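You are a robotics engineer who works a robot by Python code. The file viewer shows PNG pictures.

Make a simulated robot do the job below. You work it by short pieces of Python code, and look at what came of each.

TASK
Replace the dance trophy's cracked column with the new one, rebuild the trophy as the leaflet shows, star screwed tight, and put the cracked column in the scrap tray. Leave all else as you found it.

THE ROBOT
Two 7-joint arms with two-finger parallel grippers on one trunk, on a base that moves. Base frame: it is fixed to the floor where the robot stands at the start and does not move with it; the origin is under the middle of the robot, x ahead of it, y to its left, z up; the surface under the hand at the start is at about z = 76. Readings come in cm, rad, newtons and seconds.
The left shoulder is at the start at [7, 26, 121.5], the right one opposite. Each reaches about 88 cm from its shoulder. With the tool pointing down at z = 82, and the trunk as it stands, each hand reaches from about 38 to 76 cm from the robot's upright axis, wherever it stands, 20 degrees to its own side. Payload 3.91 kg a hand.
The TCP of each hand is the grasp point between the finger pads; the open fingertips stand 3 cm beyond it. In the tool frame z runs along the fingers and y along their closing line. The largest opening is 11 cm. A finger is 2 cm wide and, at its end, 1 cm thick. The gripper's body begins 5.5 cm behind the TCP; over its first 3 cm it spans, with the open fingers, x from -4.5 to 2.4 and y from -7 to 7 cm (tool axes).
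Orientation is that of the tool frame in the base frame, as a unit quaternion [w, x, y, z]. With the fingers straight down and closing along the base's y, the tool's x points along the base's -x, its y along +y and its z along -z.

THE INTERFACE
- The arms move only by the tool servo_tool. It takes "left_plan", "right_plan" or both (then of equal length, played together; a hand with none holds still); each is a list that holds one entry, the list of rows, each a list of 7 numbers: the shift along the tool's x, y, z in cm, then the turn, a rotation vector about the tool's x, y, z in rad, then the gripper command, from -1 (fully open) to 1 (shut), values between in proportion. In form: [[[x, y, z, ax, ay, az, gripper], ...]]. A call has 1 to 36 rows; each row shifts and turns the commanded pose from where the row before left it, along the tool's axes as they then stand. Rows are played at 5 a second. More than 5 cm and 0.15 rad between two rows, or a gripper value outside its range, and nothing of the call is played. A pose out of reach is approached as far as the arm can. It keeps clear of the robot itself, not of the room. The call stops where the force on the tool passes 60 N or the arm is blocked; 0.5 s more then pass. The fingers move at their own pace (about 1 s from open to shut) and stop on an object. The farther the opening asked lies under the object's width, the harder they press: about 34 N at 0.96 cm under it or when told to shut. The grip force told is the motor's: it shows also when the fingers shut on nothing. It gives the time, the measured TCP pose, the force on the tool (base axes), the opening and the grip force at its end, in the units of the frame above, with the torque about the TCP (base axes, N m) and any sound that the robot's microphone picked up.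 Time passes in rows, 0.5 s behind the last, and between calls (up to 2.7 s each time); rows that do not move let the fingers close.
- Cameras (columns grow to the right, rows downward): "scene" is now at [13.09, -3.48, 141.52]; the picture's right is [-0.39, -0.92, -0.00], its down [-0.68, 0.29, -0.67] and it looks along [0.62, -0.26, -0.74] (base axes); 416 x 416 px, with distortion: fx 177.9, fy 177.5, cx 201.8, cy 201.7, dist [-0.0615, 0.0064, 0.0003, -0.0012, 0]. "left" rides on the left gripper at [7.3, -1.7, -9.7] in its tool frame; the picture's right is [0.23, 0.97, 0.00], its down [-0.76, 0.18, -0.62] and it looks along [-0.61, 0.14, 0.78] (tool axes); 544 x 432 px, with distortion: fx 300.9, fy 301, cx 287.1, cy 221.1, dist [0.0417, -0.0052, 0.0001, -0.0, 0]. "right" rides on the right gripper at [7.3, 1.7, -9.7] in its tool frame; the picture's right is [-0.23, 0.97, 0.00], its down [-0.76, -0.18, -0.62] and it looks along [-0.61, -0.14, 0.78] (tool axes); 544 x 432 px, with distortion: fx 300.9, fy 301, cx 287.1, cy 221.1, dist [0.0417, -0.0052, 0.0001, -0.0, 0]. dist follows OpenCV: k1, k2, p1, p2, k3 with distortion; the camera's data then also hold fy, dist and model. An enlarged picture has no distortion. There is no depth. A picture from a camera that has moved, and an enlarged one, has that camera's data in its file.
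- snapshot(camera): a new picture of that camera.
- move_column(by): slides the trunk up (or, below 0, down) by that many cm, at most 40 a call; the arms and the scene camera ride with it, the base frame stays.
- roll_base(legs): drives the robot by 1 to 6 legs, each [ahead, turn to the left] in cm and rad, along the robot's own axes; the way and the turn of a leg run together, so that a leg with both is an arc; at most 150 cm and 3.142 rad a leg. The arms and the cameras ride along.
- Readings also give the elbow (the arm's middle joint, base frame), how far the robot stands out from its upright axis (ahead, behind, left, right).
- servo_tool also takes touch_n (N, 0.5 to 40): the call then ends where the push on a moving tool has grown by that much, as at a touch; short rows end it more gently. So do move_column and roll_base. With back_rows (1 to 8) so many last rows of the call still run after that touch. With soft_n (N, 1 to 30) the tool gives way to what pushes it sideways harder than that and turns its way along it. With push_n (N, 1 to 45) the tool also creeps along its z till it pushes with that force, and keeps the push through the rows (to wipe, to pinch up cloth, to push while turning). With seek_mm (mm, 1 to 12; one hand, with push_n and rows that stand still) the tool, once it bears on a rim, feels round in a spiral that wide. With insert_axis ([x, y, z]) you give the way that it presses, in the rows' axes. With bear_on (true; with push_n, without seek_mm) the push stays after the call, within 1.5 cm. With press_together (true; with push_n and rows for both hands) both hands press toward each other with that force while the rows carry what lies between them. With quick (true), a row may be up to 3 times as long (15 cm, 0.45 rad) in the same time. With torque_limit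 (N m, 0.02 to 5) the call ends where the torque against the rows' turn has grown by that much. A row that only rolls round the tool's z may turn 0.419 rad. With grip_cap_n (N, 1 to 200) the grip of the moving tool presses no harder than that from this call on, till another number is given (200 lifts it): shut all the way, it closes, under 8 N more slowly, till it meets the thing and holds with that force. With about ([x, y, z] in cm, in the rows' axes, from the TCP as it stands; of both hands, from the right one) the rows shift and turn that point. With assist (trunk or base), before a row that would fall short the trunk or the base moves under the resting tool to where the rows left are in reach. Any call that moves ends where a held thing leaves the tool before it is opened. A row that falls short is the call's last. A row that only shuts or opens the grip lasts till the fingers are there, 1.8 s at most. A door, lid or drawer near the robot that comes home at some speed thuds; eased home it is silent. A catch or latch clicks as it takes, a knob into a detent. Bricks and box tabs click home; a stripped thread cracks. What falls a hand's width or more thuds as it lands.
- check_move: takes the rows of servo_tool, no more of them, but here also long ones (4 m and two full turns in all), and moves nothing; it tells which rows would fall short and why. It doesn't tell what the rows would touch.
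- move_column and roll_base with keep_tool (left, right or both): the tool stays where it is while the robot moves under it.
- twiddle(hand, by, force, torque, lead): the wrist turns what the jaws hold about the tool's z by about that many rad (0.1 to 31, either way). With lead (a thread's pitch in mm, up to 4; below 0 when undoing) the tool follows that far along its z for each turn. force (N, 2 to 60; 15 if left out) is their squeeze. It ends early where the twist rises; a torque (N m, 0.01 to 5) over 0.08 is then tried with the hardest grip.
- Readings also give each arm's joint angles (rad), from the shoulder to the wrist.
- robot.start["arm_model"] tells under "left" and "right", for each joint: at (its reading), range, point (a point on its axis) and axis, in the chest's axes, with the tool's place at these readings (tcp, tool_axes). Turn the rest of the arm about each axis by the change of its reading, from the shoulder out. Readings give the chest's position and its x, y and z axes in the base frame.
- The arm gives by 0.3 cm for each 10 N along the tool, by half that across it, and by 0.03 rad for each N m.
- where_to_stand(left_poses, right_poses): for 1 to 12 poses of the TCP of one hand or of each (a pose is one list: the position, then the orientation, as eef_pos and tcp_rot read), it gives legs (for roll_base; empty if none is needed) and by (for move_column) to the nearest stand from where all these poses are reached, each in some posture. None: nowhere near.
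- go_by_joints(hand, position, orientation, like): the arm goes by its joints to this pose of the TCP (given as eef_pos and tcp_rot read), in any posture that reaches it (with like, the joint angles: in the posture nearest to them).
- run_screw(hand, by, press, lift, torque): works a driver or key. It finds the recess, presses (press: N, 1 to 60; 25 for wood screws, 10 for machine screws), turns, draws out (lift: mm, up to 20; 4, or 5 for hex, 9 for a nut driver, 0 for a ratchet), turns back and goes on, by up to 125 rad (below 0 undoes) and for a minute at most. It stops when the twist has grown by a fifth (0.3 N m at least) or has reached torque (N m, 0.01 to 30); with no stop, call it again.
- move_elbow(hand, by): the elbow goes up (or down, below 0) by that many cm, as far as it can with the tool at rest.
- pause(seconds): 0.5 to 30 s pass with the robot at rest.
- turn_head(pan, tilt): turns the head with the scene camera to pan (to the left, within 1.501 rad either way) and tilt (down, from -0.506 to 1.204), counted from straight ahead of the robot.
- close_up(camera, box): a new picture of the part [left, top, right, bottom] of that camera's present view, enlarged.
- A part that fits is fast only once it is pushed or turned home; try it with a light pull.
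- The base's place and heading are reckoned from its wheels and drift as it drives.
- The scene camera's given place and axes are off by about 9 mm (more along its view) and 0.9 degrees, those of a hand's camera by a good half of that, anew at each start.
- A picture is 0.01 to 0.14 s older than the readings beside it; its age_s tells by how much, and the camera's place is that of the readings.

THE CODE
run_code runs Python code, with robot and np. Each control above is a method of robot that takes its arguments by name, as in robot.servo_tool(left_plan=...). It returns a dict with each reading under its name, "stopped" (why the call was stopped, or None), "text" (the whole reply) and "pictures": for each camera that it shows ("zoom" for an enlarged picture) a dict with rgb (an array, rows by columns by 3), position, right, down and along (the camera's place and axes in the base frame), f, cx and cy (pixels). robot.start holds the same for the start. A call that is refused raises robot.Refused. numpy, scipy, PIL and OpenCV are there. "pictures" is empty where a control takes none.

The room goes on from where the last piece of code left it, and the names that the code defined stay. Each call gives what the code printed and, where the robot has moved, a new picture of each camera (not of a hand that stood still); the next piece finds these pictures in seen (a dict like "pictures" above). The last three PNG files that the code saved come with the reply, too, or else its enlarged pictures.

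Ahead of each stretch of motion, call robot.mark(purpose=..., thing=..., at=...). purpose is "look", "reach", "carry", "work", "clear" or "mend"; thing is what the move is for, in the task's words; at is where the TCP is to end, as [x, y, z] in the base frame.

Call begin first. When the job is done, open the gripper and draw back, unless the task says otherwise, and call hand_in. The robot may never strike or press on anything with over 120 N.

Request:
begin()

```text
The code runs in /workdir/runs/start0.
clock: 0.0
left_eef_pos: [31.15, -5.97, 109.47]
left_tcp_rot: [0.0, 0.0, 1.0, 0.0]
left_wrist_force: [0.4, 0.3, -0.5]
left_wrist_torque: [0.07, 0.02, 0.02]
left_opening: 11.0
left_finger_force: 0.1
left_joint angles: [2.128, -0.161, -1.552, 2.039, -1.234, 0.45, -2.429]
left_elbow: [38.12, 17.12, 140.94]
right_eef_pos: [41.41, -45.48, 106.26]
right_tcp_rot: [-0.001, 0.0, 1.0, 0.001]
right_wrist_force: [0.4, 0.0, -0.2]
right_wrist_torque: [0.02, -0.01, 0.01]
right_opening: 11.03
right_finger_force: 0.0
right_joint angles: [-0.485, 2.239, 0.351, 2.086, -1.072, 0.387, 2.468]
right_elbow: [20.78, -55.37, 141.45]
trunk travel left (down, up): [-72.5, 21.5]
robot x, y, heading: [-0.23, -0.35, -0.005]
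stands out: [46.8, 28.4, 32.5, 63.5]
chest position: [-0.02, 0.0, 121.55]
chest axes: [[1.0, 0.0, -0.0001], [0.0, 1.0, 0.0002], [0.0001, -0.0002, 1.0]]
head pan, tilt: [-0.403, 0.831]
at 0 s; pictures: scene, right, left
```

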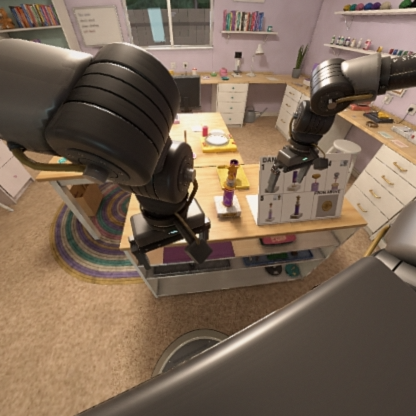

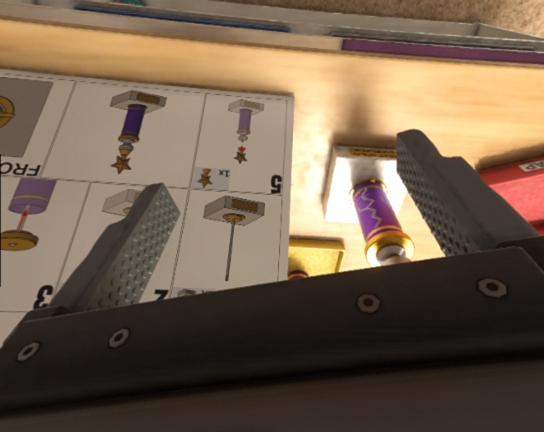

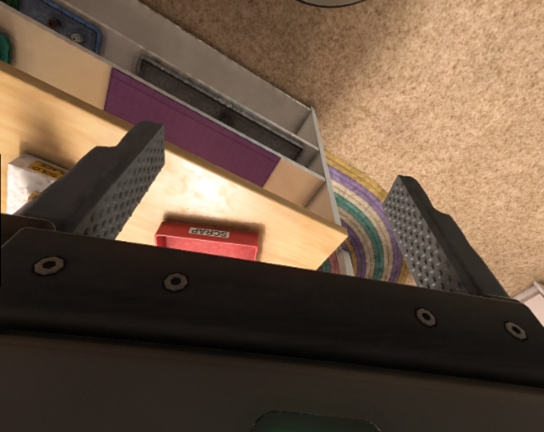

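```python
from PIL import Image
print(robot.start.keys())
for k,v in robot.start['pictures'].items(): print(k,{a:b for a,b in v.items() if a!='rgb'})
r=robot.close_up(camera='scene',box=[250,135,360,245]); Image.fromarray(r['pictures']['zoom']['rgb']).save('a.png')
print(r['text'])
r=robot.close_up(camera='scene',box=[190,140,275,225]); Image.fromarray(r['pictures']['zoom']['rgb']).save('b.png')
print(r['text'])
r=robot.close_up(camera='right',box=[0,50,300,330]); Image.fromarray(r['pictures']['zoom']['rgb']).rotate(180).save('c.png')
print(r['text'])
```

```text
dict_keys(['stopped', 'text', 'clock', 'left_eef_pos', 'left_tcp_rot', 'left_wrist_force', 'left_wrist_torque', 'left_opening', 'left_finger_force', 'left_joint angles', 'left_elbow', 'right_eef_pos', 'right_tcp_rot', 'right_wrist_force', 'right_wrist_torque', 'right_opening', 'right_finger_force', 'right_joint angles', 'right_elbow', 'trunk travel left (down, up)', 'robot x, y, heading', 'stands out', 'chest position', 'chest axes', 'head pan, tilt', 'pictures', 'arm_model'])
scene {'position': array([ 13.09,  -3.48, 141.52]), 'right': array([-3.917e-01, -9.201e-01, -2.000e-04]), 'down': array([-0.6798,  0.2895, -0.6739]), 'along': array([ 0.6201, -0.2638, -0.7389]), 'f': 177.9, 'cx': 201.8, 'cy': 201.7, 'fy': 177.5, 'dist': array([-0.0615,  0.0064,  0.0003, -0.0012,  0.    ]), 'model': 'radial', 'age_s': 0.053}
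right {'position': array([ 34.09, -43.62, 115.82]), 'right': array([ 2.272e-01,  9.739e-01, -3.000e-04]), 'down': array([ 0.7616, -0.1774,  0.6234]), 'along': array([ 0.607 , -0.1419, -0.7819]), 'f': 300.9, 'cx': 287.1, 'cy': 221.1, 'fy': 301.0, 'dist': array([ 0.0417, -0.0052,  0.0001, -0.    ,  0.    ]), 'model': 'radial', 'age_s': 0.023}
left {'position': array([ 23.85,  -7.74, 119.44]), 'right': array([-2.272e-01,  9.739e-01, -2.000e-04]), 'down': array([0.7622, 0.178 , 0.6224]), 'along': array([ 0.6061,  0.1413, -0.7828]), 'f': 300.9, 'cx': 287.1, 'cy': 221.1, 'fy': 301.0, 'dist': array([ 0.0417, -0.0052,  0.0001, -0.    ,  0.    ]), 'model': 'radial', 'age_s': 0.035}
3.46 times; it has an f, cx and cy of its own
4.80 times; it has an f, cx and cy of its own
1.57 times; it has an f, cx and cy of its own
at 0 s; pictures: a.png, b.png, c.png
```

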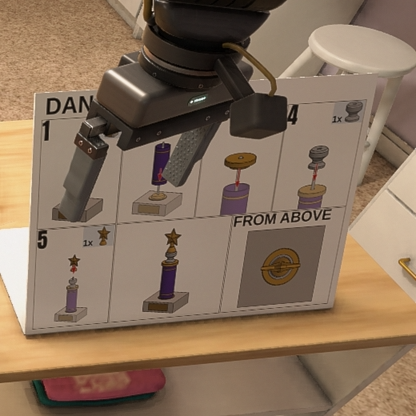

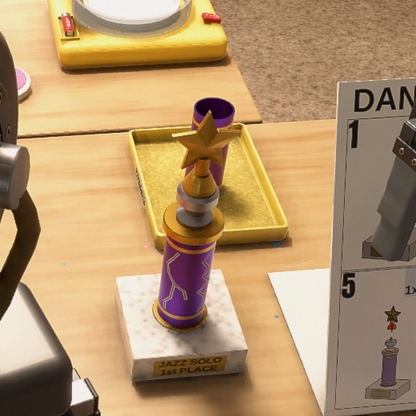

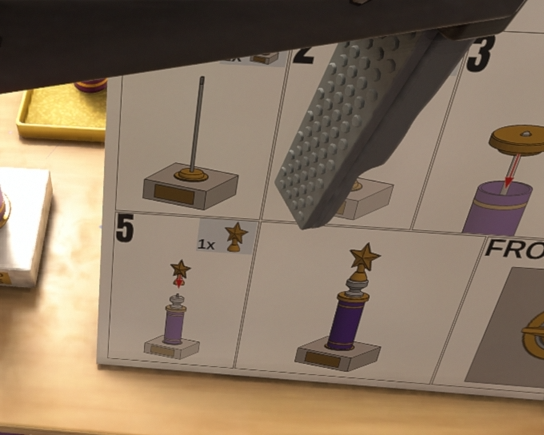

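```python
def zoom(cam,box,name=None,rot=0,scale=None):
    r=robot.close_up(camera=cam,box=box); p=r['pictures']['zoom']
    im=Image.fromarray(p['rgb'])
    if rot: im=im.rotate(rot,expand=True)
    if scale: im=im.resize((int(im.width*scale),int(im.height*scale)),Image.LANCZOS)
    if name: im.save(name)
    return p
z1=zoom('scene',[280,160,350,230],'a.png',scale=2)
z2=zoom('scene',[200,150,270,220],'b.png',scale=2)
z3=zoom('right',[290,130,440,280],'c.png',rot=180,scale=2)
```

```text
at 0 s; pictures: a.png, b.png, c.png
```

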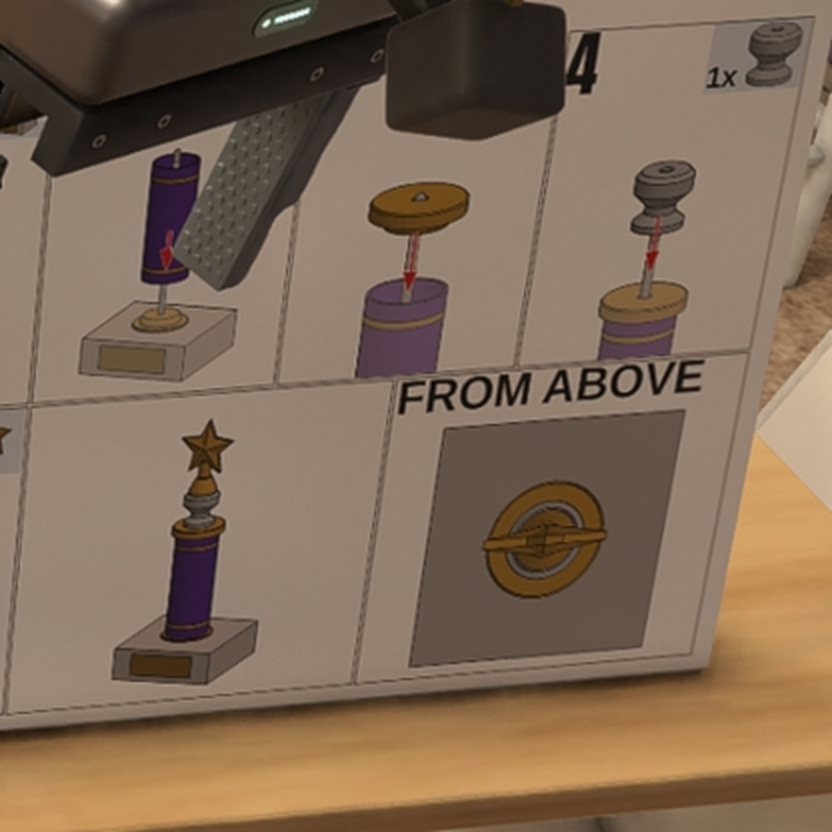

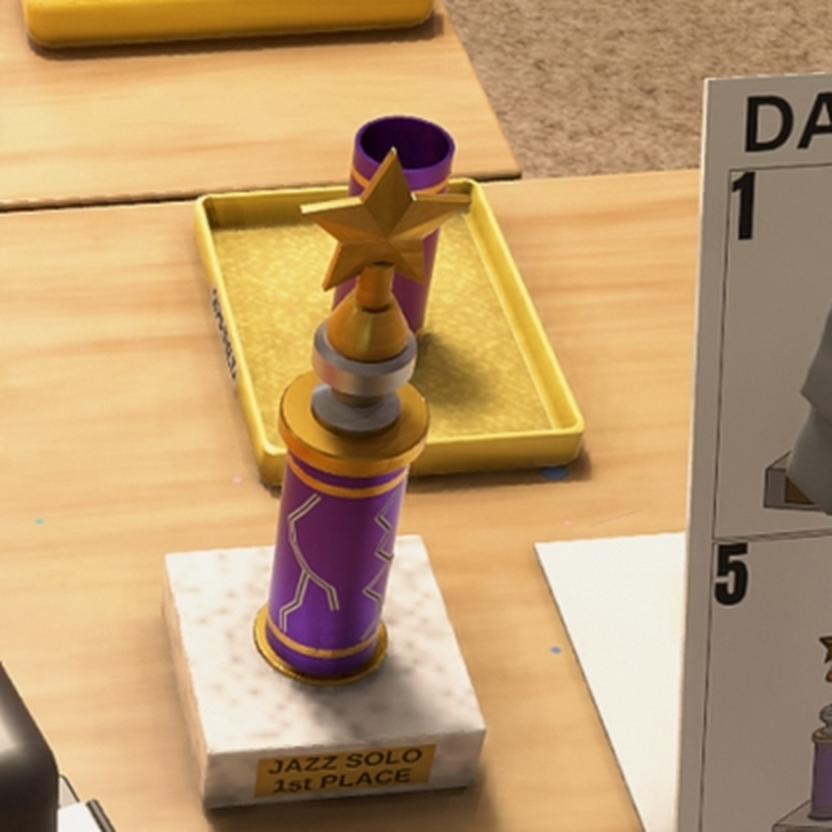

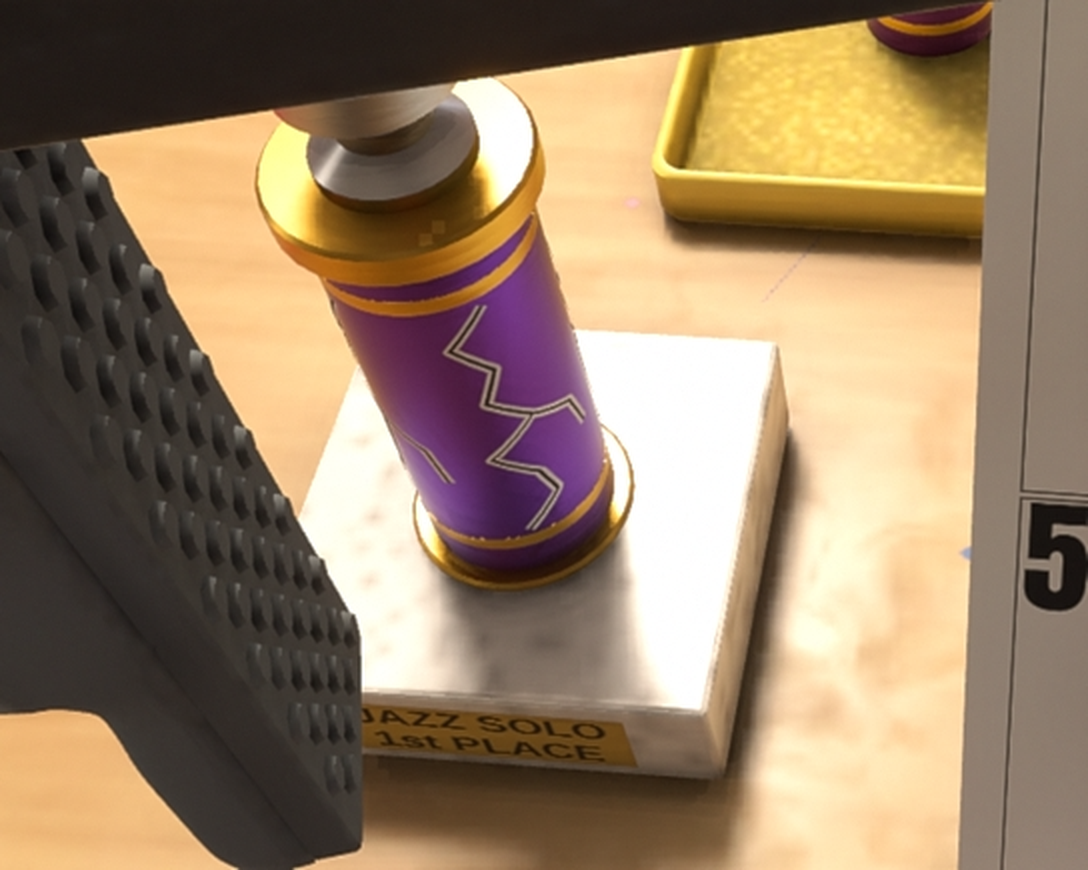

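```python
import cv2
from scipy.spatial.transform import Rotation as Rot
np.set_printoptions(precision=2,suppress=True)
def ray(p,u,v):
    if 'dist' in p and p['dist'] is not None and np.any(p['dist']):
        K=np.array([[p['f'],0,p['cx']],[0,p.get('fy',p['f']),p['cy']],[0,0,1.]])
        x,y=cv2.undistortPoints(np.array([[[u,v]]],float),K,np.array(p['dist'],float))[0,0]
    else:
        x=(u-p['cx'])/p['f']; y=(v-p['cy'])/p.get('fy',p['f'])
    d=x*np.array(p['right'])+y*np.array(p['down'])+np.array(p['along'])
    return np.array(p['position'],float),d/np.linalg.norm(d)
def onz(p,u,v,z):
    o,d=ray(p,u,v); return o+d*(z-o[2])/d[2]
def tri(*rays):
    A=np.zeros((3,3));b=np.zeros(3)
    for o,d in rays:
        M=np.eye(3)-np.outer(d,d);A+=M;b+=M@o
    X=np.linalg.solve(A,b)
    return X,[float(np.linalg.norm(np.cross(X-o,d))) for o,d in rays]
def proj(p,X):
    X=np.array(X,float)-np.array(p['position'])
    x=X@p['right']/(X@p['along']);y=X@p['down']/(X@p['along'])
    if 'dist' in p and p['dist'] is not None and np.any(p['dist']):
        k1,k2,p1,p2,k3=p['dist'];r2=x*x+y*y;f=1+k1*r2+k2*r2*r2
        x,y=x*f+2*p1*x*y+p2*(r2+2*x*x),y*f+p1*(r2+2*y*y)+2*p2*x*y
    return np.array([p['f']*x+p['cx'],p.get('fy',p['f'])*y+p['cy']])
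for z in (z2,z3): print({a:b for a,b in z.items() if a!='rgb'},z['rgb'].shape)
H,W=z3['rgb'].shape[:2]
def s2(u,v): return ray(z2,u/2-.25,v/2-.25)
def s3(u,v): return ray(z3,W-1-(u/2-.25),H-1-(v/2-.25))
print('base FR top',tri(s2(486,729),s3(710,711)))
print('base FR bot',tri(s2(476,783),s3(722,776)))
print('base BR top',tri(s2(420,536),s3(778,343)))
print('cap top centre',tri(s2(355,408),s3(399,163)))
print('collar centre',tri(s2(320,638),s3(523,500)))
print('tray FL top',tri(s2(263,453),s3(657,168)))
for n,(u,v) in dict(FL=(204,757),FR=(486,729),BR=(420,536),BL=(166,553)).items():
    print(n,onz(z2,u/2,v/2,79))
```

```text
{'position': array([ 13.09,  -3.48, 141.52]), 'right': array([-0.39, -0.92, -0.  ]), 'down': array([-0.68,  0.29, -0.67]), 'along': array([ 0.62, -0.26, -0.74]), 'f': 1038.6, 'cx': 10.8, 'cy': 307.5, 'age_s': 0.053} (416, 416, 3)
{'position': array([ 34.09, -43.62, 115.82]), 'right': array([ 0.23,  0.97, -0.  ]), 'down': array([ 0.76, -0.18,  0.62]), 'along': array([ 0.61, -0.14, -0.78]), 'f': 876.0, 'cx': 47.4, 'cy': 264.0, 'age_s': 0.023} (435, 544, 3)
base FR top (array([ 54.64, -41.4 ,  76.67]), [0.10995684518481386, 0.10995684518480377])
base FR bot (array([ 54.34, -41.3 ,  73.59]), [0.14562044731200205, 0.14562044731201396])
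base BR top (array([ 65.57, -44.76,  76.45]), [0.29543304501190776, 0.2954330450119047])
cap top centre (array([ 61.47, -37.48,  89.76]), [0.14359899599345669, 0.1435989959934438])
collar centre (array([ 61.42, -37.43,  77.11]), [0.23486449145701313, 0.23486449145701144])
tray FL top (array([ 74.94, -42.06,  74.6 ]), [0.4591048791586578, 0.4591048791586582])
FL [ 56.04 -29.35  79.  ]
FR [ 52.99 -40.03  79.  ]
BR [ 63.12 -43.03  79.  ]
BL [ 66.42 -32.74  79.  ]
at 0 s; pictures: none, as the robot has not moved
```

```python
S=robot.start['pictures']
zl=zoom('left',[100,170,360,300],'a.png',rot=180,scale=2)
zs=zoom('scene',[110,100,380,310],'b.png',scale=2.5)
print(zs['rgb'].shape,zl['rgb'].shape)
for n,(u,v) in dict(tl=(120,249),tr=(365,226),tbl=(139,165),tbr=(340,155)).items(): print(n,onz(S['scene'],u,v,73.7))
for n,(u,v) in dict(a=(0,62),b=(346,235),c=(318,268),trayA=(160,220),trayB=(258,229)).items(): print(n,onz(S['left'],u,v,73.7))
print(robot.start['arm_model'])
```

```text
(416, 416, 3) (435, 544, 3)
tl [58.66 14.5  73.7 ]
tr [ 24.5  -94.03  73.7 ]
tbl [115.32  -3.08  73.7 ]
tbr [  72.97 -137.3    73.7 ]
a [ 41.62 -42.83  73.7 ]
b [60.05 12.87 73.7 ]
c [70.62 10.19 73.7 ]
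trayA [ 64.56 -23.34  73.7 ]
trayB [62.52 -4.65 73.7 ]
{'left': {'at': [2.12808, -0.16127, -1.55195, 2.03924, -1.23465, 0.44995, -2.42863], 'range': [[-1.15192, 2.96706], [-0.40143, 2.56563], [-2.56563, 2.56563], [0.03491, 2.51327], [-1.46608, 1.46608], [-2.00713, 2.00713], [-3.00197, 3.00197]], 'point': [[6.98, 18.81, 0.0], [6.98, 26.05, 0.0], [16.49, 24.22, 5.93], [38.23, 16.91, 19.55], [28.53, -3.67, 14.0], [31.08, -5.87, 7.02], [31.08, -5.87, 1.52]], 'axis': [[0.0, -1.0, 0.0002], [-0.5289, 0.0002, 0.8487], [-0.8376, 0.1605, -0.5221], [0.5263, -0.0188, -0.8501], [-0.6814, 0.5888, -0.4348], [0.6538, 0.7567, 0.0], [0.0, 0.0, 1.0]], 'slides': [False, False, False, False, False, False, False], 'tcp': [31.08, -5.87, -11.98], 'tool_axes': [[-1.0, -0.0003, 0.0], [-0.0003, 1.0, 0.0], [0.0, 0.0, -1.0]]}, 'right': {'at': [-0.48538, 2.23838, 0.35011, 2.08637, -1.07111, 0.38746, 2.4672], 'range': [[-1.15192, 2.96706], [-0.40143, 2.56563], [-2.56563, 2.56563], [0.03491, 2.51327], [-1.46608, 1.46608], [-2.00713, 2.00713], [-3.00197, 3.00197]], 'point': [[6.98, -18.75, 0.01], [6.98, -25.98, 0.01], [10.26, -34.9, 6.23], [20.88, -55.04, 20.13], [39.13, -43.56, 11.0], [41.41, -45.39, 3.82], [41.41, -45.4, -1.68]], 'axis': [[0.0, -1.0, 0.0002], [-0.8846, 0.0001, 0.4664], [0.2888, -0.7851, 0.5479], [0.0405, 0.5818, 0.8123], [0.7228, -0.5784, 0.3782], [0.6249, 0.7807, -0.0005], [0.0, -0.0006, -1.0]], 'slides': [False, False, False, False, False, False, False], 'tcp': [41.41, -45.4, -15.18], 'tool_axes': [[-1.0, 0.0007, 0.0], [0.0007, 1.0, -0.0006], [0.0, -0.0006, -1.0]]}}
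at 0 s; pictures: a.png, b.png
```

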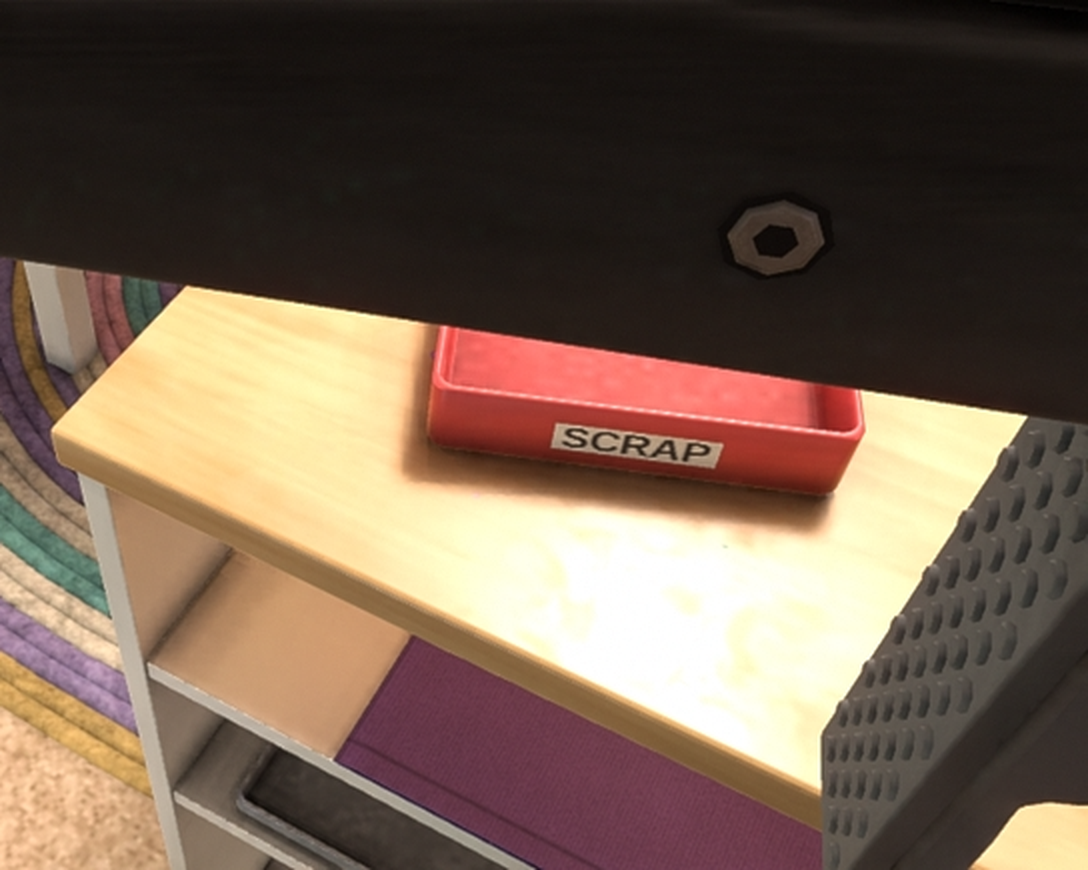

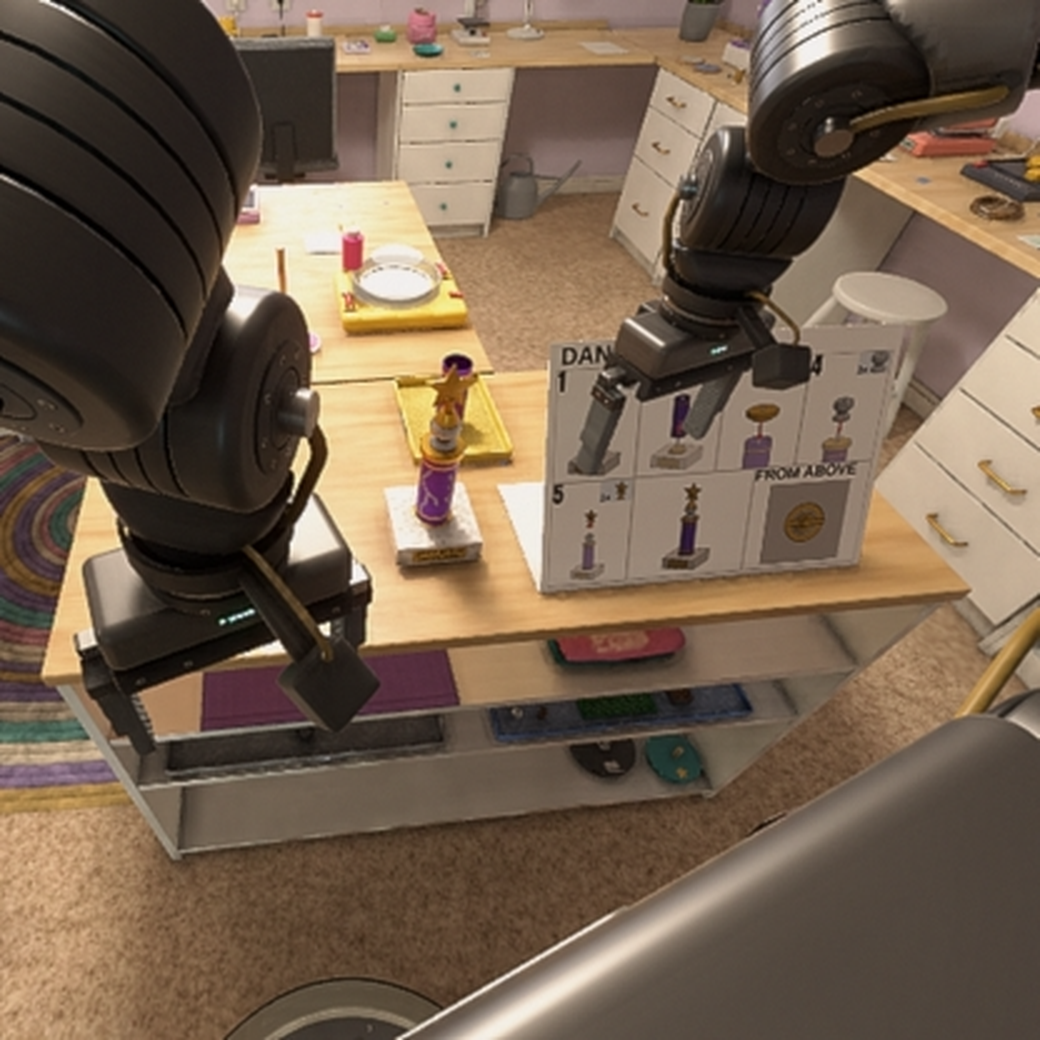

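```python
def zsr(u,v): return ray(zs,u/2.5-.3,v/2.5-.3)
def zz(r,z): o,d=r; return o+d*(z-o[2])/d[2]
for n,(u,v) in dict(lfBL=(542,594),lfBR=(859,567),foot=(499,485),tabL=(42,680),tabR=(970,591),back=(545,370),trFR=(511,459),trFL=(409,463)).items(): print(n,zz(zsr(u,v),73.7))
for z in (90,95,98,100,102): print('leaf top',z,zz(zsr(551,343),z),zz(zsr(913,322),z))
print('leaf BL',tri(zsr(542,594),ray(S['right'],293,94)))
# new column top
for z in (84,85,86,87): print(z,zz(s2(404,143),z), np.linalg.norm(zz(s2(354,143),z)-zz(s2(454,143),z)))
print('newcol bottom',zz(s3(930,12),74.2))
# heights on axis
def hz(r,xy):
    o,d=r; t=((np.array(xy)-o[:2])@d[:2])/(d[:2]@d[:2]); return o+t*d
for n,(u,v) in dict(tip=(393,149),sc=(385,238),sl=(302,209),sr=(471,199),neck=(375,287),cone=(368,336),ristop=(366,347),risbot=(356,400),cap=(355,408)).items(): print(n,hz(s2(u,v),(61.45,-37.45)))
def wid(r1,r2,z): return np.linalg.norm(zz(r1,z)-zz(r2,z))
print('cap dia',wid(s2(279,410),s2(431,410),89.8),'riser',wid(s2(313,350),s2(418,350),93.5),'col',wid(s2(276,540),s2(397,540),83))
```

```text
lfBL [ 46.1 -45.5  73.7]
lfBR [ 33.22 -86.76  73.7 ]
foot [ 64.97 -51.09  73.7 ]
tabL [58.73 14.7  73.7 ]
tabR [ 24.91 -96.45  73.7 ]
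back [ 86.41 -74.42  73.7 ]
trFR [ 69.06 -55.87  73.7 ]
trFL [ 74.45 -40.92  73.7 ]
leaf top 90 [ 73.9  -62.01  90.  ] [  57.36 -114.95   90.  ]
leaf top 95 [ 68.   -56.33  95.  ] [  53.07 -104.13   95.  ]
leaf top 98 [ 64.46 -52.92  98.  ] [ 50.49 -97.64  98.  ]
leaf top 100 [ 62.09 -50.65 100.  ] [ 48.77 -93.31 100.  ]
leaf top 102 [ 59.73 -48.37 102.  ] [ 47.05 -88.99 102.  ]
leaf BL (array([ 46.01, -45.55,  73.66]), [0.11384983505737101, 0.11384983505735863])
84 [ 82.11 -52.47  84.  ] 4.728046360348738
85 [ 80.91 -51.62  85.  ] 4.645848057839197
86 [ 79.71 -50.77  86.  ] 4.563649755329656
87 [ 78.51 -49.92  87.  ] 4.4814514528201155
newcol bottom [ 81.52 -52.44  74.2 ]
tip [ 61.47 -37.42 101.07]
sc [ 61.35 -37.59  97.46]
sl [ 62.93 -35.11  98.32]
sr [ 59.75 -39.65  99.58]
neck [ 61.4  -37.53  95.31]
cone [ 61.38 -37.55  93.09]
ristop [ 61.39 -37.54  92.57]
risbot [ 61.42 -37.49  90.01]
cap [ 61.41 -37.5   89.61]
cap dia 5.629465620123562 riser 3.718222594509818 col 4.771253116886799
at 0 s; pictures: none, as the robot has not moved
```

```python
from scipy.optimize import least_squares
AM=robot.start['arm_model']
def fk(h,q):
    m=AM[h];R=np.eye(3);t=np.zeros(3);pts=[]
    for i in range(7):
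        p=np.array(m['point'][i]);a=np.array(m['axis'][i]);a=a/np.linalg.norm(a)
        pts.append(R@p+t)
        Ri=Rot.from_rotvec(a*(q[i]-m['at'][i])).as_matrix()
        t=R@(p-Ri@p)+t;R=R@Ri
    return R@np.array(m['tcp'])+t,R@np.array(m['tool_axes']).T,np.array(pts)
def ik(h,p,R,q0,w=0.3):
    lo,hi=np.array(AM[h]['range']).T
    def f(q):
        P,RR,_=fk(h,q)
        return np.r_[P-p,30*Rot.from_matrix(RR@R.T).as_rotvec(),w*(q-q0)]
    s=least_squares(f,np.clip(q0,lo+.02,hi-.02),bounds=(lo+.01,hi-.01))
    return s.x,np.linalg.norm(f(s.x)[:6])
TH=-0.295
A=np.array([np.cos(TH),np.sin(TH),0]);L=np.array([-np.sin(TH),np.cos(TH),0]);Z=np.array([0,0,1.])
O=np.array([61.45,-37.45,0])
def T(a,l,z): return O+a*A+l*L+z*Z
def iT(p): p=np.array(p)-O; return np.array([p@A,p@L,p[2]])
R0=np.diag([-1.,1,-1])
def Rz(a): return Rot.from_rotvec([0,0,a]).as_matrix()
def Ry(a): return Rot.from_rotvec([0,a,0]).as_matrix()
def ori(yaw,tilt=0,flip=False):
    # yaw rel. table; tilt>0: fingers point forward; flip: camera on far/upper side
    R=Rz(TH+yaw)@Ry(-tilt)@R0
    return R@Rz(np.pi) if flip else R
def test(ra,rl,hd,cz=121.5):
    C=T(ra,rl,cz);Rb=Rz(TH+hd)
    out=[]
    for n,h,p,R in [('star0','right',T(0,0,99),ori(np.pi/2)),('star1','right',T(0,0,99),ori(1.5*np.pi-.01)),('rod','right',T(0,0,92),ori(0)),('hi','right',T(0,0,110),ori(0,.2)),('new','right',T(22.7,-8,86.5),ori(0,.2)),('put','right',T(-11.5,-2,77),ori(0)),('put2','right',T(-11.5,12,78),ori(0)),
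      ('press','left',T(0,5.3,78.7),ori(-np.pi/2,.87,True)),('pressB','left',T(0,5.3,78.7),ori(-np.pi/2,.7,False)),('lift','left',T(0,0,103),ori(-np.pi/2,.87,True)),('scrap','left',T(2,23,81),ori(-np.pi/2,.87,True))]:
        q0=np.array(AM[h]['at'])
        if n=='star1': q0[6]-=4.7
        if n=='star0': q0[6]-=1.57
        best=None
        for d7 in ([0] if h=='right' else [0,2,4]):
            qq=q0.copy();qq[6]+=d7
            q,e=ik(h,Rb.T@(p-C),Rb.T@R,qq,0.1)
            if best is None or e<best[1]-.05: best=(q,e)
        q,e=best
        el=iT(C+Rb@fk(h,q)[2][3])
        print(n,q,round(e,2),'elbow',el)
print(iT([0,0,0]))
test(-53,14,0.05)
for z in (98,98.5,99): print(iT(zz(s2(302,209),z)),iT(zz(s2(471,199),z)))
```

```text
[-69.68  17.97   0.  ]
star0 [-1.14  2.56  1.1   1.99 -1.08  0.21  1.44] 6.81 elbow [-13.18 -28.67 133.98]
star1 [-1.14  2.56  1.1   1.99 -1.08  0.21 -1.69] 6.81 elbow [-13.18 -28.67 133.98]
rod [-1.14  2.56  0.89  2.02 -0.86  0.11  2.99] 9.14 elbow [-13.12 -28.96 133.41]
hi [-1.14  2.56  1.46  1.97 -1.42  0.19  2.99] 4.64 elbow [-13.48 -28.42 135.04]
new [-1.14  2.56  0.62  1.6  -0.53  0.11  2.64] 16.2 elbow [-13.16 -29.47 132.75]
put [-1.14  2.56  0.45  2.25 -0.47 -0.17  2.95] 14.8 elbow [-13.25 -29.84 132.42]
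put2 [-1.14  2.56  0.63  2.28 -0.48 -0.13  2.99] 23.07 elbow [-13.16 -29.45 132.77]
press [ 1.09  0.11 -1.61  1.17 -0.6   0.15 -2.28] 0.0 elbow [-13.9   43.26 103.7 ]
pressB [ 1.05  0.05 -1.41  1.12 -0.89 -0.05  0.79] 0.0 elbow [-14.1   40.75 103.12]
lift [ 1.47  0.07 -1.43  1.45 -0.85  0.1  -1.82] 0.0 elbow [ -9.55  41.87 117.97]
scrap [ 1.15  0.48 -1.6   1.34 -0.67  0.33 -2.37] 0.0 elbow [-16.24  56.71 107.04]
[ 1.16  2.55 98.  ] [ 1.09 -3.39 98.  ]
[ 0.5   2.74 98.5 ] [ 0.43 -3.14 98.5 ]
[-0.16  2.92 99.  ] [-0.23 -2.89 99.  ]
at 0 s; pictures: none, as the robot has not moved
```

```python
def ikm(h,p,R,n=30,seed=0):
    lo,hi=np.array(AM[h]['range']).T;rg=np.random.default_rng(seed);out=[]
    for i in range(n):
        q,e=ik(h,p,R,rg.uniform(lo,hi),0.02)
        if e<0.1: out.append((np.min(np.minimum(q-lo,hi-q)),q))
    return sorted(out,key=lambda x:-x[0])
def show(ra,rl,hd,h,p,R,cz=121.5,n=30,k=5):
    C=T(ra,rl,cz);Rb=Rz(TH+hd)
    for m,q in ikm(h,Rb.T@(p-C),Rb.T@R,n)[:k]:
        P=fk(h,q)[2]
        print('  ',round(m,2),q,'elbow',iT(C+Rb@P[3]),'J5',iT(C+Rb@P[4]))
for n,p,R in [('star',T(0,0,99),ori(np.pi/2)),('rod',T(0,0,92),ori(np.pi/2)),('hi',T(0,0,110),ori(np.pi/2)),('new',T(22.7,-8,86.5),ori(np.pi/2)),('put',T(-11.5,0,77),ori(np.pi/2))]:
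    print(n);show(-53,14,0.05,'right',p,R)
```

```text
star
   0.01 [ 1.76  0.4  -1.73  1.75 -1.46  0.16  1.39] elbow [ -8.7  -21.85 127.8 ] J5 [ -1.17   0.22 125.66]
   0.01 [ 1.76  0.4  -1.73  1.75 -1.46  0.16  1.39] elbow [ -8.7  -21.85 127.8 ] J5 [ -1.17   0.22 125.66]
   0.01 [ 2.2   0.15 -2.56  1.85 -0.6   0.4   1.63] elbow [-12.56 -13.83 141.58] J5 [ -3.01  -0.17 125.14]
rod
   0.06 [ 1.61  0.4  -1.75  1.71 -1.4   0.02  1.36] elbow [ -8.12 -21.64 122.55] J5 [ -0.13   0.04 118.75]
   0.01 [ 1.58  0.4  -1.69  1.7  -1.46 -0.01  1.34] elbow [ -8.14 -21.77 121.43] J5 [  0.07  -0.01 118.75]
   0.01 [ 1.58  0.4  -1.69  1.7  -1.46 -0.01  1.34] elbow [ -8.14 -21.77 121.43] J5 [  0.07  -0.01 118.75]
   0.01 [ 1.58  0.4  -1.69  1.7  -1.46 -0.01  1.34] elbow [ -8.14 -21.77 121.43] J5 [  0.07  -0.01 118.75]
   0.01 [ 2.03  0.14 -2.56  1.8  -0.6   0.27  1.61] elbow [ -9.69 -13.55 136.03] J5 [ -2.06  -0.07 118.47]
hi
   0.01 [ 2.04  0.38 -1.8   1.73 -1.46  0.42  1.37] elbow [-11.51 -21.18 137.24] J5 [ -3.08   0.63 136.08]
   0.01 [ 2.43  0.14 -2.56  1.83 -0.6   0.65  1.62] elbow [-18.1  -14.03 148.49] J5 [ -4.69  -0.22 135.17]
   0.01 [ 2.04  0.38 -1.8   1.73 -1.46  0.42  1.37] elbow [-11.51 -21.18 137.24] J5 [ -3.08   0.63 136.08]
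new
put
   0.24 [ 1.32  0.4  -1.91  1.91 -1.23 -0.36  1.54] elbow [ -9.56 -21.94 111.59] J5 [ -8.74  -0.08 103.25]
   0.01 [ 1.15  0.43 -1.64  1.89 -1.46 -0.44  1.49] elbow [-11.69 -23.11 106.73] J5 [ -8.2   -0.25 103.01]
   0.01 [ 1.15  0.43 -1.64  1.89 -1.46 -0.44  1.49] elbow [-11.69 -23.11 106.73] J5 [ -8.2   -0.25 103.01]
   0.01 [ 1.15  0.43 -1.64  1.89 -1.46 -0.44  1.49] elbow [-11.69 -23.11 106.73] J5 [ -8.2   -0.25 103.01]
   0.01 [ 1.67  0.13 -2.56  1.96 -0.61 -0.22  1.71] elbow [ -6.79 -12.79 122.77] J5 [ -9.81   0.25 103.56]
at 0 s; pictures: none, as the robot has not moved
```

```python
def test(ra,rl,hd,cz=121.5):
    C=T(ra,rl,cz);Rb=Rz(TH+hd)
    for n,h,p,R,j7 in [('star0','right',T(0,0,99),ori(np.pi/2),1.5),('star1','right',T(0,0,99),ori(1.5*np.pi),-1.6),('rod','right',T(0,0,92),ori(0,0,True),0),('hi','right',T(0,0,110),ori(0,.3,True),0),('new','right',T(22.7,-8,86.5),ori(0,.3,True),0),('put','right',T(-11.5,-2,77),ori(0,0,True),0),('put2','right',T(-11.5,12,78),ori(0,0,True),0),('put3','right',T(13,12,78),ori(0,0,True),0),
      ('press','left',T(0,5.3,78.7),ori(-np.pi/2,.87,True),-2),('press45','left',T(0,5.3,78.7),ori(-1.1,.87,True),-2),('lift','left',T(0,0,103),ori(-np.pi/2,.87,True),-2),('scrap','left',T(2,23,81),ori(-np.pi/2,.87,True),-2)]:
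        q0=np.array([1.7,.35,-1.9,1.6,-1.0,.2,j7]) if h=='right' else np.array([1.2,.3,-1.6,1.3,-.7,.2,j7])
        q,e=ik(h,Rb.T@(p-C),Rb.T@R,q0,0.05)
        P=fk(h,q)[2]
        print(n,q,round(e,2),'elbow',iT(C+Rb@P[3]),'J5',iT(C+Rb@P[4]))
test(-52,21,0.05)
C0=np.array([0,0,121.55])
qa=np.array(AM['right']['at'])
qb,e=ik('right',np.array([46,-22,111.])-C0,Rz(np.pi/2)@R0,np.array([2,.3,-2.1,1.8,-1,.4,1.5]),0.05);print(qb,e)
for s in np.linspace(0,1,11):
    p,R,P=fk('right',qa+(qb-qa)*s);print(p+C0,R[:,2],P[3]+C0)
print(robot.where_to_stand(right_poses=[list(T(22.7,-8,86.5))+list(Rot.from_matrix(ori(0,.3,True)).as_quat()[[3,0,1,2]])]))
```

```text
star0 [ 1.93  0.54 -2.01  1.88 -1.24  0.22  1.36] 0.0 elbow [-10.77 -20.14 132.24] J5 [ -1.62   0.36 125.57]
star1 [ 1.93  0.54 -2.02  1.89 -1.24  0.22 -1.78] 0.0 elbow [-10.79 -20.12 132.3 ] J5 [ -1.64   0.35 125.57]
rod [ 1.8   0.53 -2.07  1.85 -1.15  0.09 -0.23] 0.0 elbow [ -9.39 -19.54 127.87] J5 [ -0.68   0.17 118.72]
hi [ 2.16  0.6  -1.91  2.1  -1.32  0.12 -0.05] 0.0 elbow [-14.97 -22.21 138.99] J5 [ -8.76   0.06 135.24]
new [ 1.64  0.33 -2.38  0.91 -0.71  0.29 -0.71] 0.0 elbow [ -6.66 -12.85 121.77] J5 [ 13.29  -6.55 111.26]
put [ 1.47  0.59 -2.19  2.03 -0.98 -0.36 -0.16] 0.0 elbow [-10.23 -21.74 116.39] J5 [ -8.8   -2.41 103.25]
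put2 [ 1.47  0.2  -2.11  1.92 -1.07 -0.28  0.15] 0.0 elbow [ -6.27  -7.73 116.11] J5 [ -9.4   12.33 104.45]
put3 [ 1.49 -0.08 -2.44  0.78 -0.83  0.5  -0.43] 0.0 elbow [ -6.75   2.16 116.07] J5 [  9.63  13.54 103.81]
press [ 1.11 -0.05 -1.7   1.05 -0.52  0.15 -2.19] 0.0 elbow [-12.6   43.92 104.38] J5 [-0.94 25.25 96.41]
press45 [ 0.99  0.01 -1.63  1.32 -0.36 -0.42 -1.94] 0.0 elbow [-14.59  46.28 100.68] J5 [-6.74 25.05 94.65]
lift [ 1.49 -0.1  -1.47  1.3  -0.8   0.09 -1.79] 0.0 elbow [ -8.8   42.24 118.81] J5 [ -0.7   20.32 120.35]
scrap [ 1.16  0.36 -1.65  1.36 -0.59  0.24 -2.26] 0.0 elbow [-13.52  59.54 106.75] J5 [ 0.57 42.51 99.01]
[ 2.31  0.51 -2.1   2.06 -1.16  0.5   1.48] 4.8501115313669944e-05
[ 41.41 -45.4  106.37] [ 0. -0. -1.] [ 20.88 -55.04 141.68]
[ 38.29 -49.78 106.3 ] [ 0.07  0.11 -0.99] [ 13.73 -59.13 138.83]
[ 36.31 -50.38 103.96] [ 0.13  0.26 -0.96] [  9.19 -62.01 133.36]
[ 36.38 -47.52 101.01] [ 0.17  0.43 -0.89] [  8.12 -63.58 126.8 ]
[ 38.14 -42.07  99.05] [ 0.15  0.58 -0.8 ] [ 10.59 -63.78 120.9 ]
[ 40.46 -35.24  98.85] [ 0.08  0.68 -0.73] [ 15.85 -62.66 117.24]
[ 42.25 -28.45 100.16] [-0.03  0.7  -0.71] [ 22.54 -60.31 116.85]
[ 43.17 -22.98 102.2 ] [-0.13  0.64 -0.76] [ 29.   -56.89 120.04]
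[ 43.68 -19.84 104.4 ] [-0.17  0.49 -0.86] [ 33.65 -52.6  126.33]
[ 44.54 -19.52 106.99] [-0.12  0.27 -0.96] [ 35.3  -47.64 134.66]
[ 46. -22. 111.] [-0. -0. -1.] [ 33.35 -42.23 143.55]
{'stopped': None, 'text': 'legs: [[22.5, 0.0]]\nby: 0.0', 'legs': [[22.5, 0.0]], 'by': 0.0, 'pictures': {}}
at 0 s; pictures: scene
```

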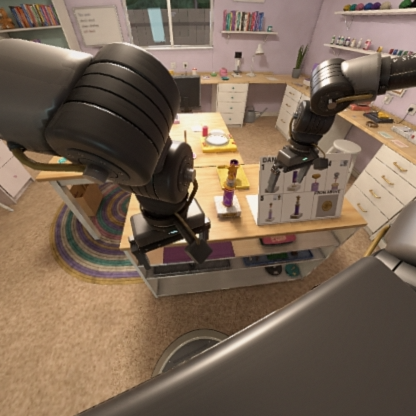

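```python
ST=dict(robot.start)
def upd(r):
    for k,v in r.items():
        if k not in('pictures',): ST[k]=v
    return r
def q2R(q): q=np.array(q,float); return Rot.from_quat(q[[1,2,3,0]]).as_matrix()
def R2q(R): return [float(x) for x in Rot.from_matrix(R).as_quat()[[3,0,1,2]]]
def pose(h): return np.array(ST[h+'_eef_pos'],float),q2R(ST[h+'_tcp_rot'])
def G(w): return float(np.clip(1-2*w/11.,-1,1))
GR={'left':-1.,'right':-1.}
def path(h,wps,v=4.0,w=0.13,start=None,blend=2.5,n=None):
    """wps: (pos,R,grip[,speed]); returns absolute poses, corners rounded, eased at both ends"""
    p,R=start if start is not None else pose(h);g=GR[h]
    P=[];dt=0.05
    for wp in wps:
        p2=p if wp[0] is None else np.array(wp[0],float);R2=R if wp[1] is None else wp[1];g2=g if wp[2] is None else wp[2]
        vv=wp[3] if len(wp)>3 else v
        rv=Rot.from_matrix(R.T@R2).as_rotvec()
        c=max(np.linalg.norm(p2-p)/vv,np.linalg.norm(rv)/w,0.3);k=int(np.ceil(c/dt))
        for i in range(1,k+1): P.append((p+(p2-p)*i/k,R@Rot.from_rotvec(rv*i/k).as_matrix(),g+(g2-g)*i/k))
        p,R,g=p2,R2,g2
    p0,R0_=start if start is not None else pose(h)
    m=max(1,int(blend/dt)//2*2);P=[(p0,R0_,GR[h])]*m+P+[P[-1]]*m
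    N=len(P)-m;n=n or int(np.ceil(N*dt));out=[]
    for j in range(1,n+1):
        i=int(round(N*j/n));seg=P[i:i+m]
        out.append((np.mean([s[0] for s in seg],0),Rot.from_matrix([s[1] for s in seg]).mean().as_matrix(),float(np.mean([s[2] for s in seg]))))
    return out
def rows(h,ab,start=None):
    p,R=start if start is not None else pose(h);out=[]
    for p2,R2,g in ab:
        out.append([float(x) for x in np.r_[R.T@(p2-p),Rot.from_matrix(R.T@R2).as_rotvec(),np.clip(g,-1,1)]]);p,R=p2,R2
    return out
def rep(r,hs=('left','right')):
    print('stopped:',r.get('stopped'),'t',r.get('clock'))
    for h in hs:
        if h+'_eef_pos' in r: print(h,'T',iT(r[h+'_eef_pos']),'F',np.array(r[h+'_wrist_force'])@np.c_[A,L,Z],'M',np.array(r[h+'_wrist_torque'])@np.c_[A,L,Z],'open',r[h+'_opening'],'gf',r[h+'_finger_force'],'q',np.array(r[h+'_joint angles']))
    for ln in r['text'].split('\n'):
        if not ln.startswith(('left_','right_','clock','trunk','robot x','stands','chest','head pan')): print('  >',ln)
def run(plans,**kw):
    n=max(len(x) for x in plans.values());a={}
    for h,x in plans.items():
        x=x+[[0,0,0,0,0,0,x[-1][6]]]*(n-len(x));a[h+'_plan']=[x]
    r=upd(robot.servo_tool(**a,**kw))
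    for h,x in plans.items(): GR[h]=x[-1][6]
    rep(r,tuple(plans));return r
def mark(pu,th,at): robot.mark(purpose=pu,thing=th,at=[float(x) for x in at])
RL=Rz(-np.pi/2+0.15)@Ry(-.87)@R0@Rz(np.pi)
rw=rows('left',path('left',[([50,14,99],RL,G(8))]))
print(len(rw));print(robot.check_move(left_plan=[rw])['text'])
```

```text
17
every row is in reach
at 0 s; pictures: scene
```

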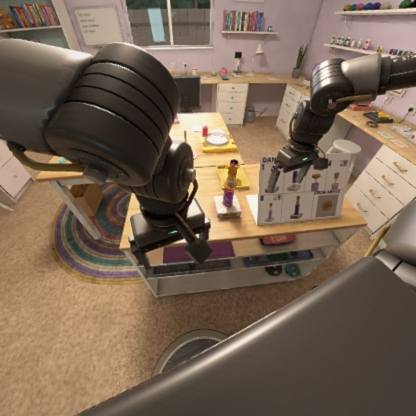

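```python
mark('reach','trophy base',[50,14,99])
r=run({'left':rw})
mark('reach','star',[46,-22,111])
r=upd(robot.go_by_joints(hand='right',position=[46,-22,111],orientation=R2q(Rz(np.pi/2)@R0),like=[float(x) for x in qb]));rep(r)
print(r['text'])
```

```text
stopped: None t 4.3
left T [-26.12  46.    99.12] F [ 0.68  0.52 -0.3 ] M [0.01 0.02 0.  ] open 8.02 gf 0.0 q [ 1.44  0.89 -1.57  2.02 -0.68  0.15 -1.85]
  > left joints allow a turn about the tool's z of: [1.222, -4.887]
stopped: None t 10.1
left T [-26.13  45.99  99.12] F [-0.19 -0.06 -0.7 ] M [ 0.   -0.01  0.  ] open 8.02 gf 0.1 q [ 1.45  0.89 -1.58  2.02 -0.67  0.15 -1.85]
right T [-19.27  10.28 110.93] F [-0.    1.04  0.8 ] M [-0.03  0.   -0.01] open 11.03 gf 0.0 q [ 2.27  0.53 -2.03  2.06 -1.23  0.49  1.48]
clock: 10.1
left_eef_pos: [49.82, 14.15, 99.12]
left_tcp_rot: [0.275, 0.688, -0.59, 0.32]
left_wrist_force: [-0.2, 0.0, -0.7]
left_wrist_torque: [0.0, -0.01, 0.0]
left_opening: 8.02
left_finger_force: 0.1
left_joint angles: [1.452, 0.894, -1.585, 2.016, -0.674, 0.152, -1.852]
left_elbow: [32.79, 53.36, 118.36]
right_eef_pos: [46.0, -22.01, 110.93]
right_tcp_rot: [0.002, 0.707, -0.707, 0.001]
right_wrist_force: [0.3, 1.0, 0.8]
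right_wrist_torque: [-0.03, 0.01, -0.01]
right_opening: 11.03
right_finger_force: 0.0
right_joint angles: [2.271, 0.527, -2.028, 2.058, -1.227, 0.49, 1.475]
right_elbow: [33.61, -42.6, 142.3]
trunk travel left (down, up): [-72.5, 21.5]
robot x, y, heading: [-0.23, -0.35, -0.005]
stands out: [55.4, 28.4, 60.2, 50.2]
chest position: [-0.02, 0.03, 121.5]
chest axes: [[1.0, 0.0, -0.0002], [0.0, 1.0, 0.0], [0.0002, 0.0, 1.0]]
head pan, tilt: [-0.403, 0.831]
at 10 s; pictures: scene, right, left
```

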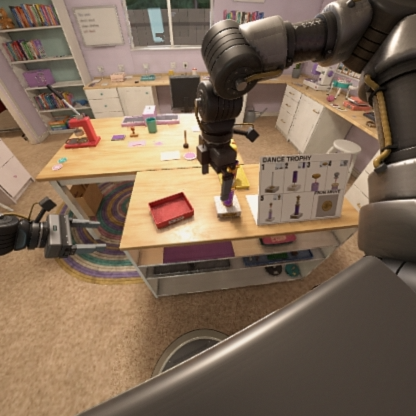

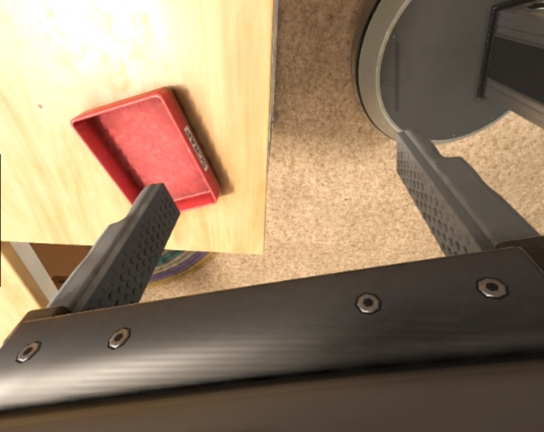

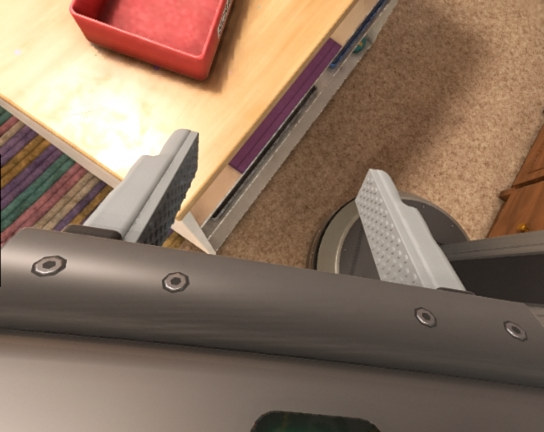

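```python
V1=dict(seen)
za=zoom('scene',[255,150,315,210],'a.png',scale=2.2)
zb=zoom('scene',[300,148,360,208],'b.png',scale=2.2)
zc=zoom('scene',[135,170,205,240],'c.png',scale=2)
for n,(u,v) in dict(FR=(166,88),BR=(73,121),FL=(218,196)).items(): print(n,[iT(onz(V1['right'],u,v,z)) for z in (77,78)])
print([iT(onz(V1['right'],u,v,73.7)) for u,v in [(264,254),(274,10),(10,241)]])
print([onz(V1['right'],357,75,z) for z in (5,15,25)])
```

```text
FR [array([-3.  , 15.42, 77.  ]), array([-3.35, 15.13, 78.  ])]
BR [array([11.07, 20.99, 77.  ]), array([10.39, 20.58, 78.  ])]
FL [array([-8.58, 32.61, 77.  ]), array([-8.81, 31.93, 78.  ])]
[array([-16.62,  49.44,  73.7 ]), array([-17.23,   6.07,  73.7 ]), array([34.95, 48.72, 73.7 ])]
[array([26.41,  1.75,  5.  ]), array([27.97, -0.93, 15.  ]), array([29.53, -3.62, 25.  ])]
at 10 s; pictures: a.png, b.png, c.png
```

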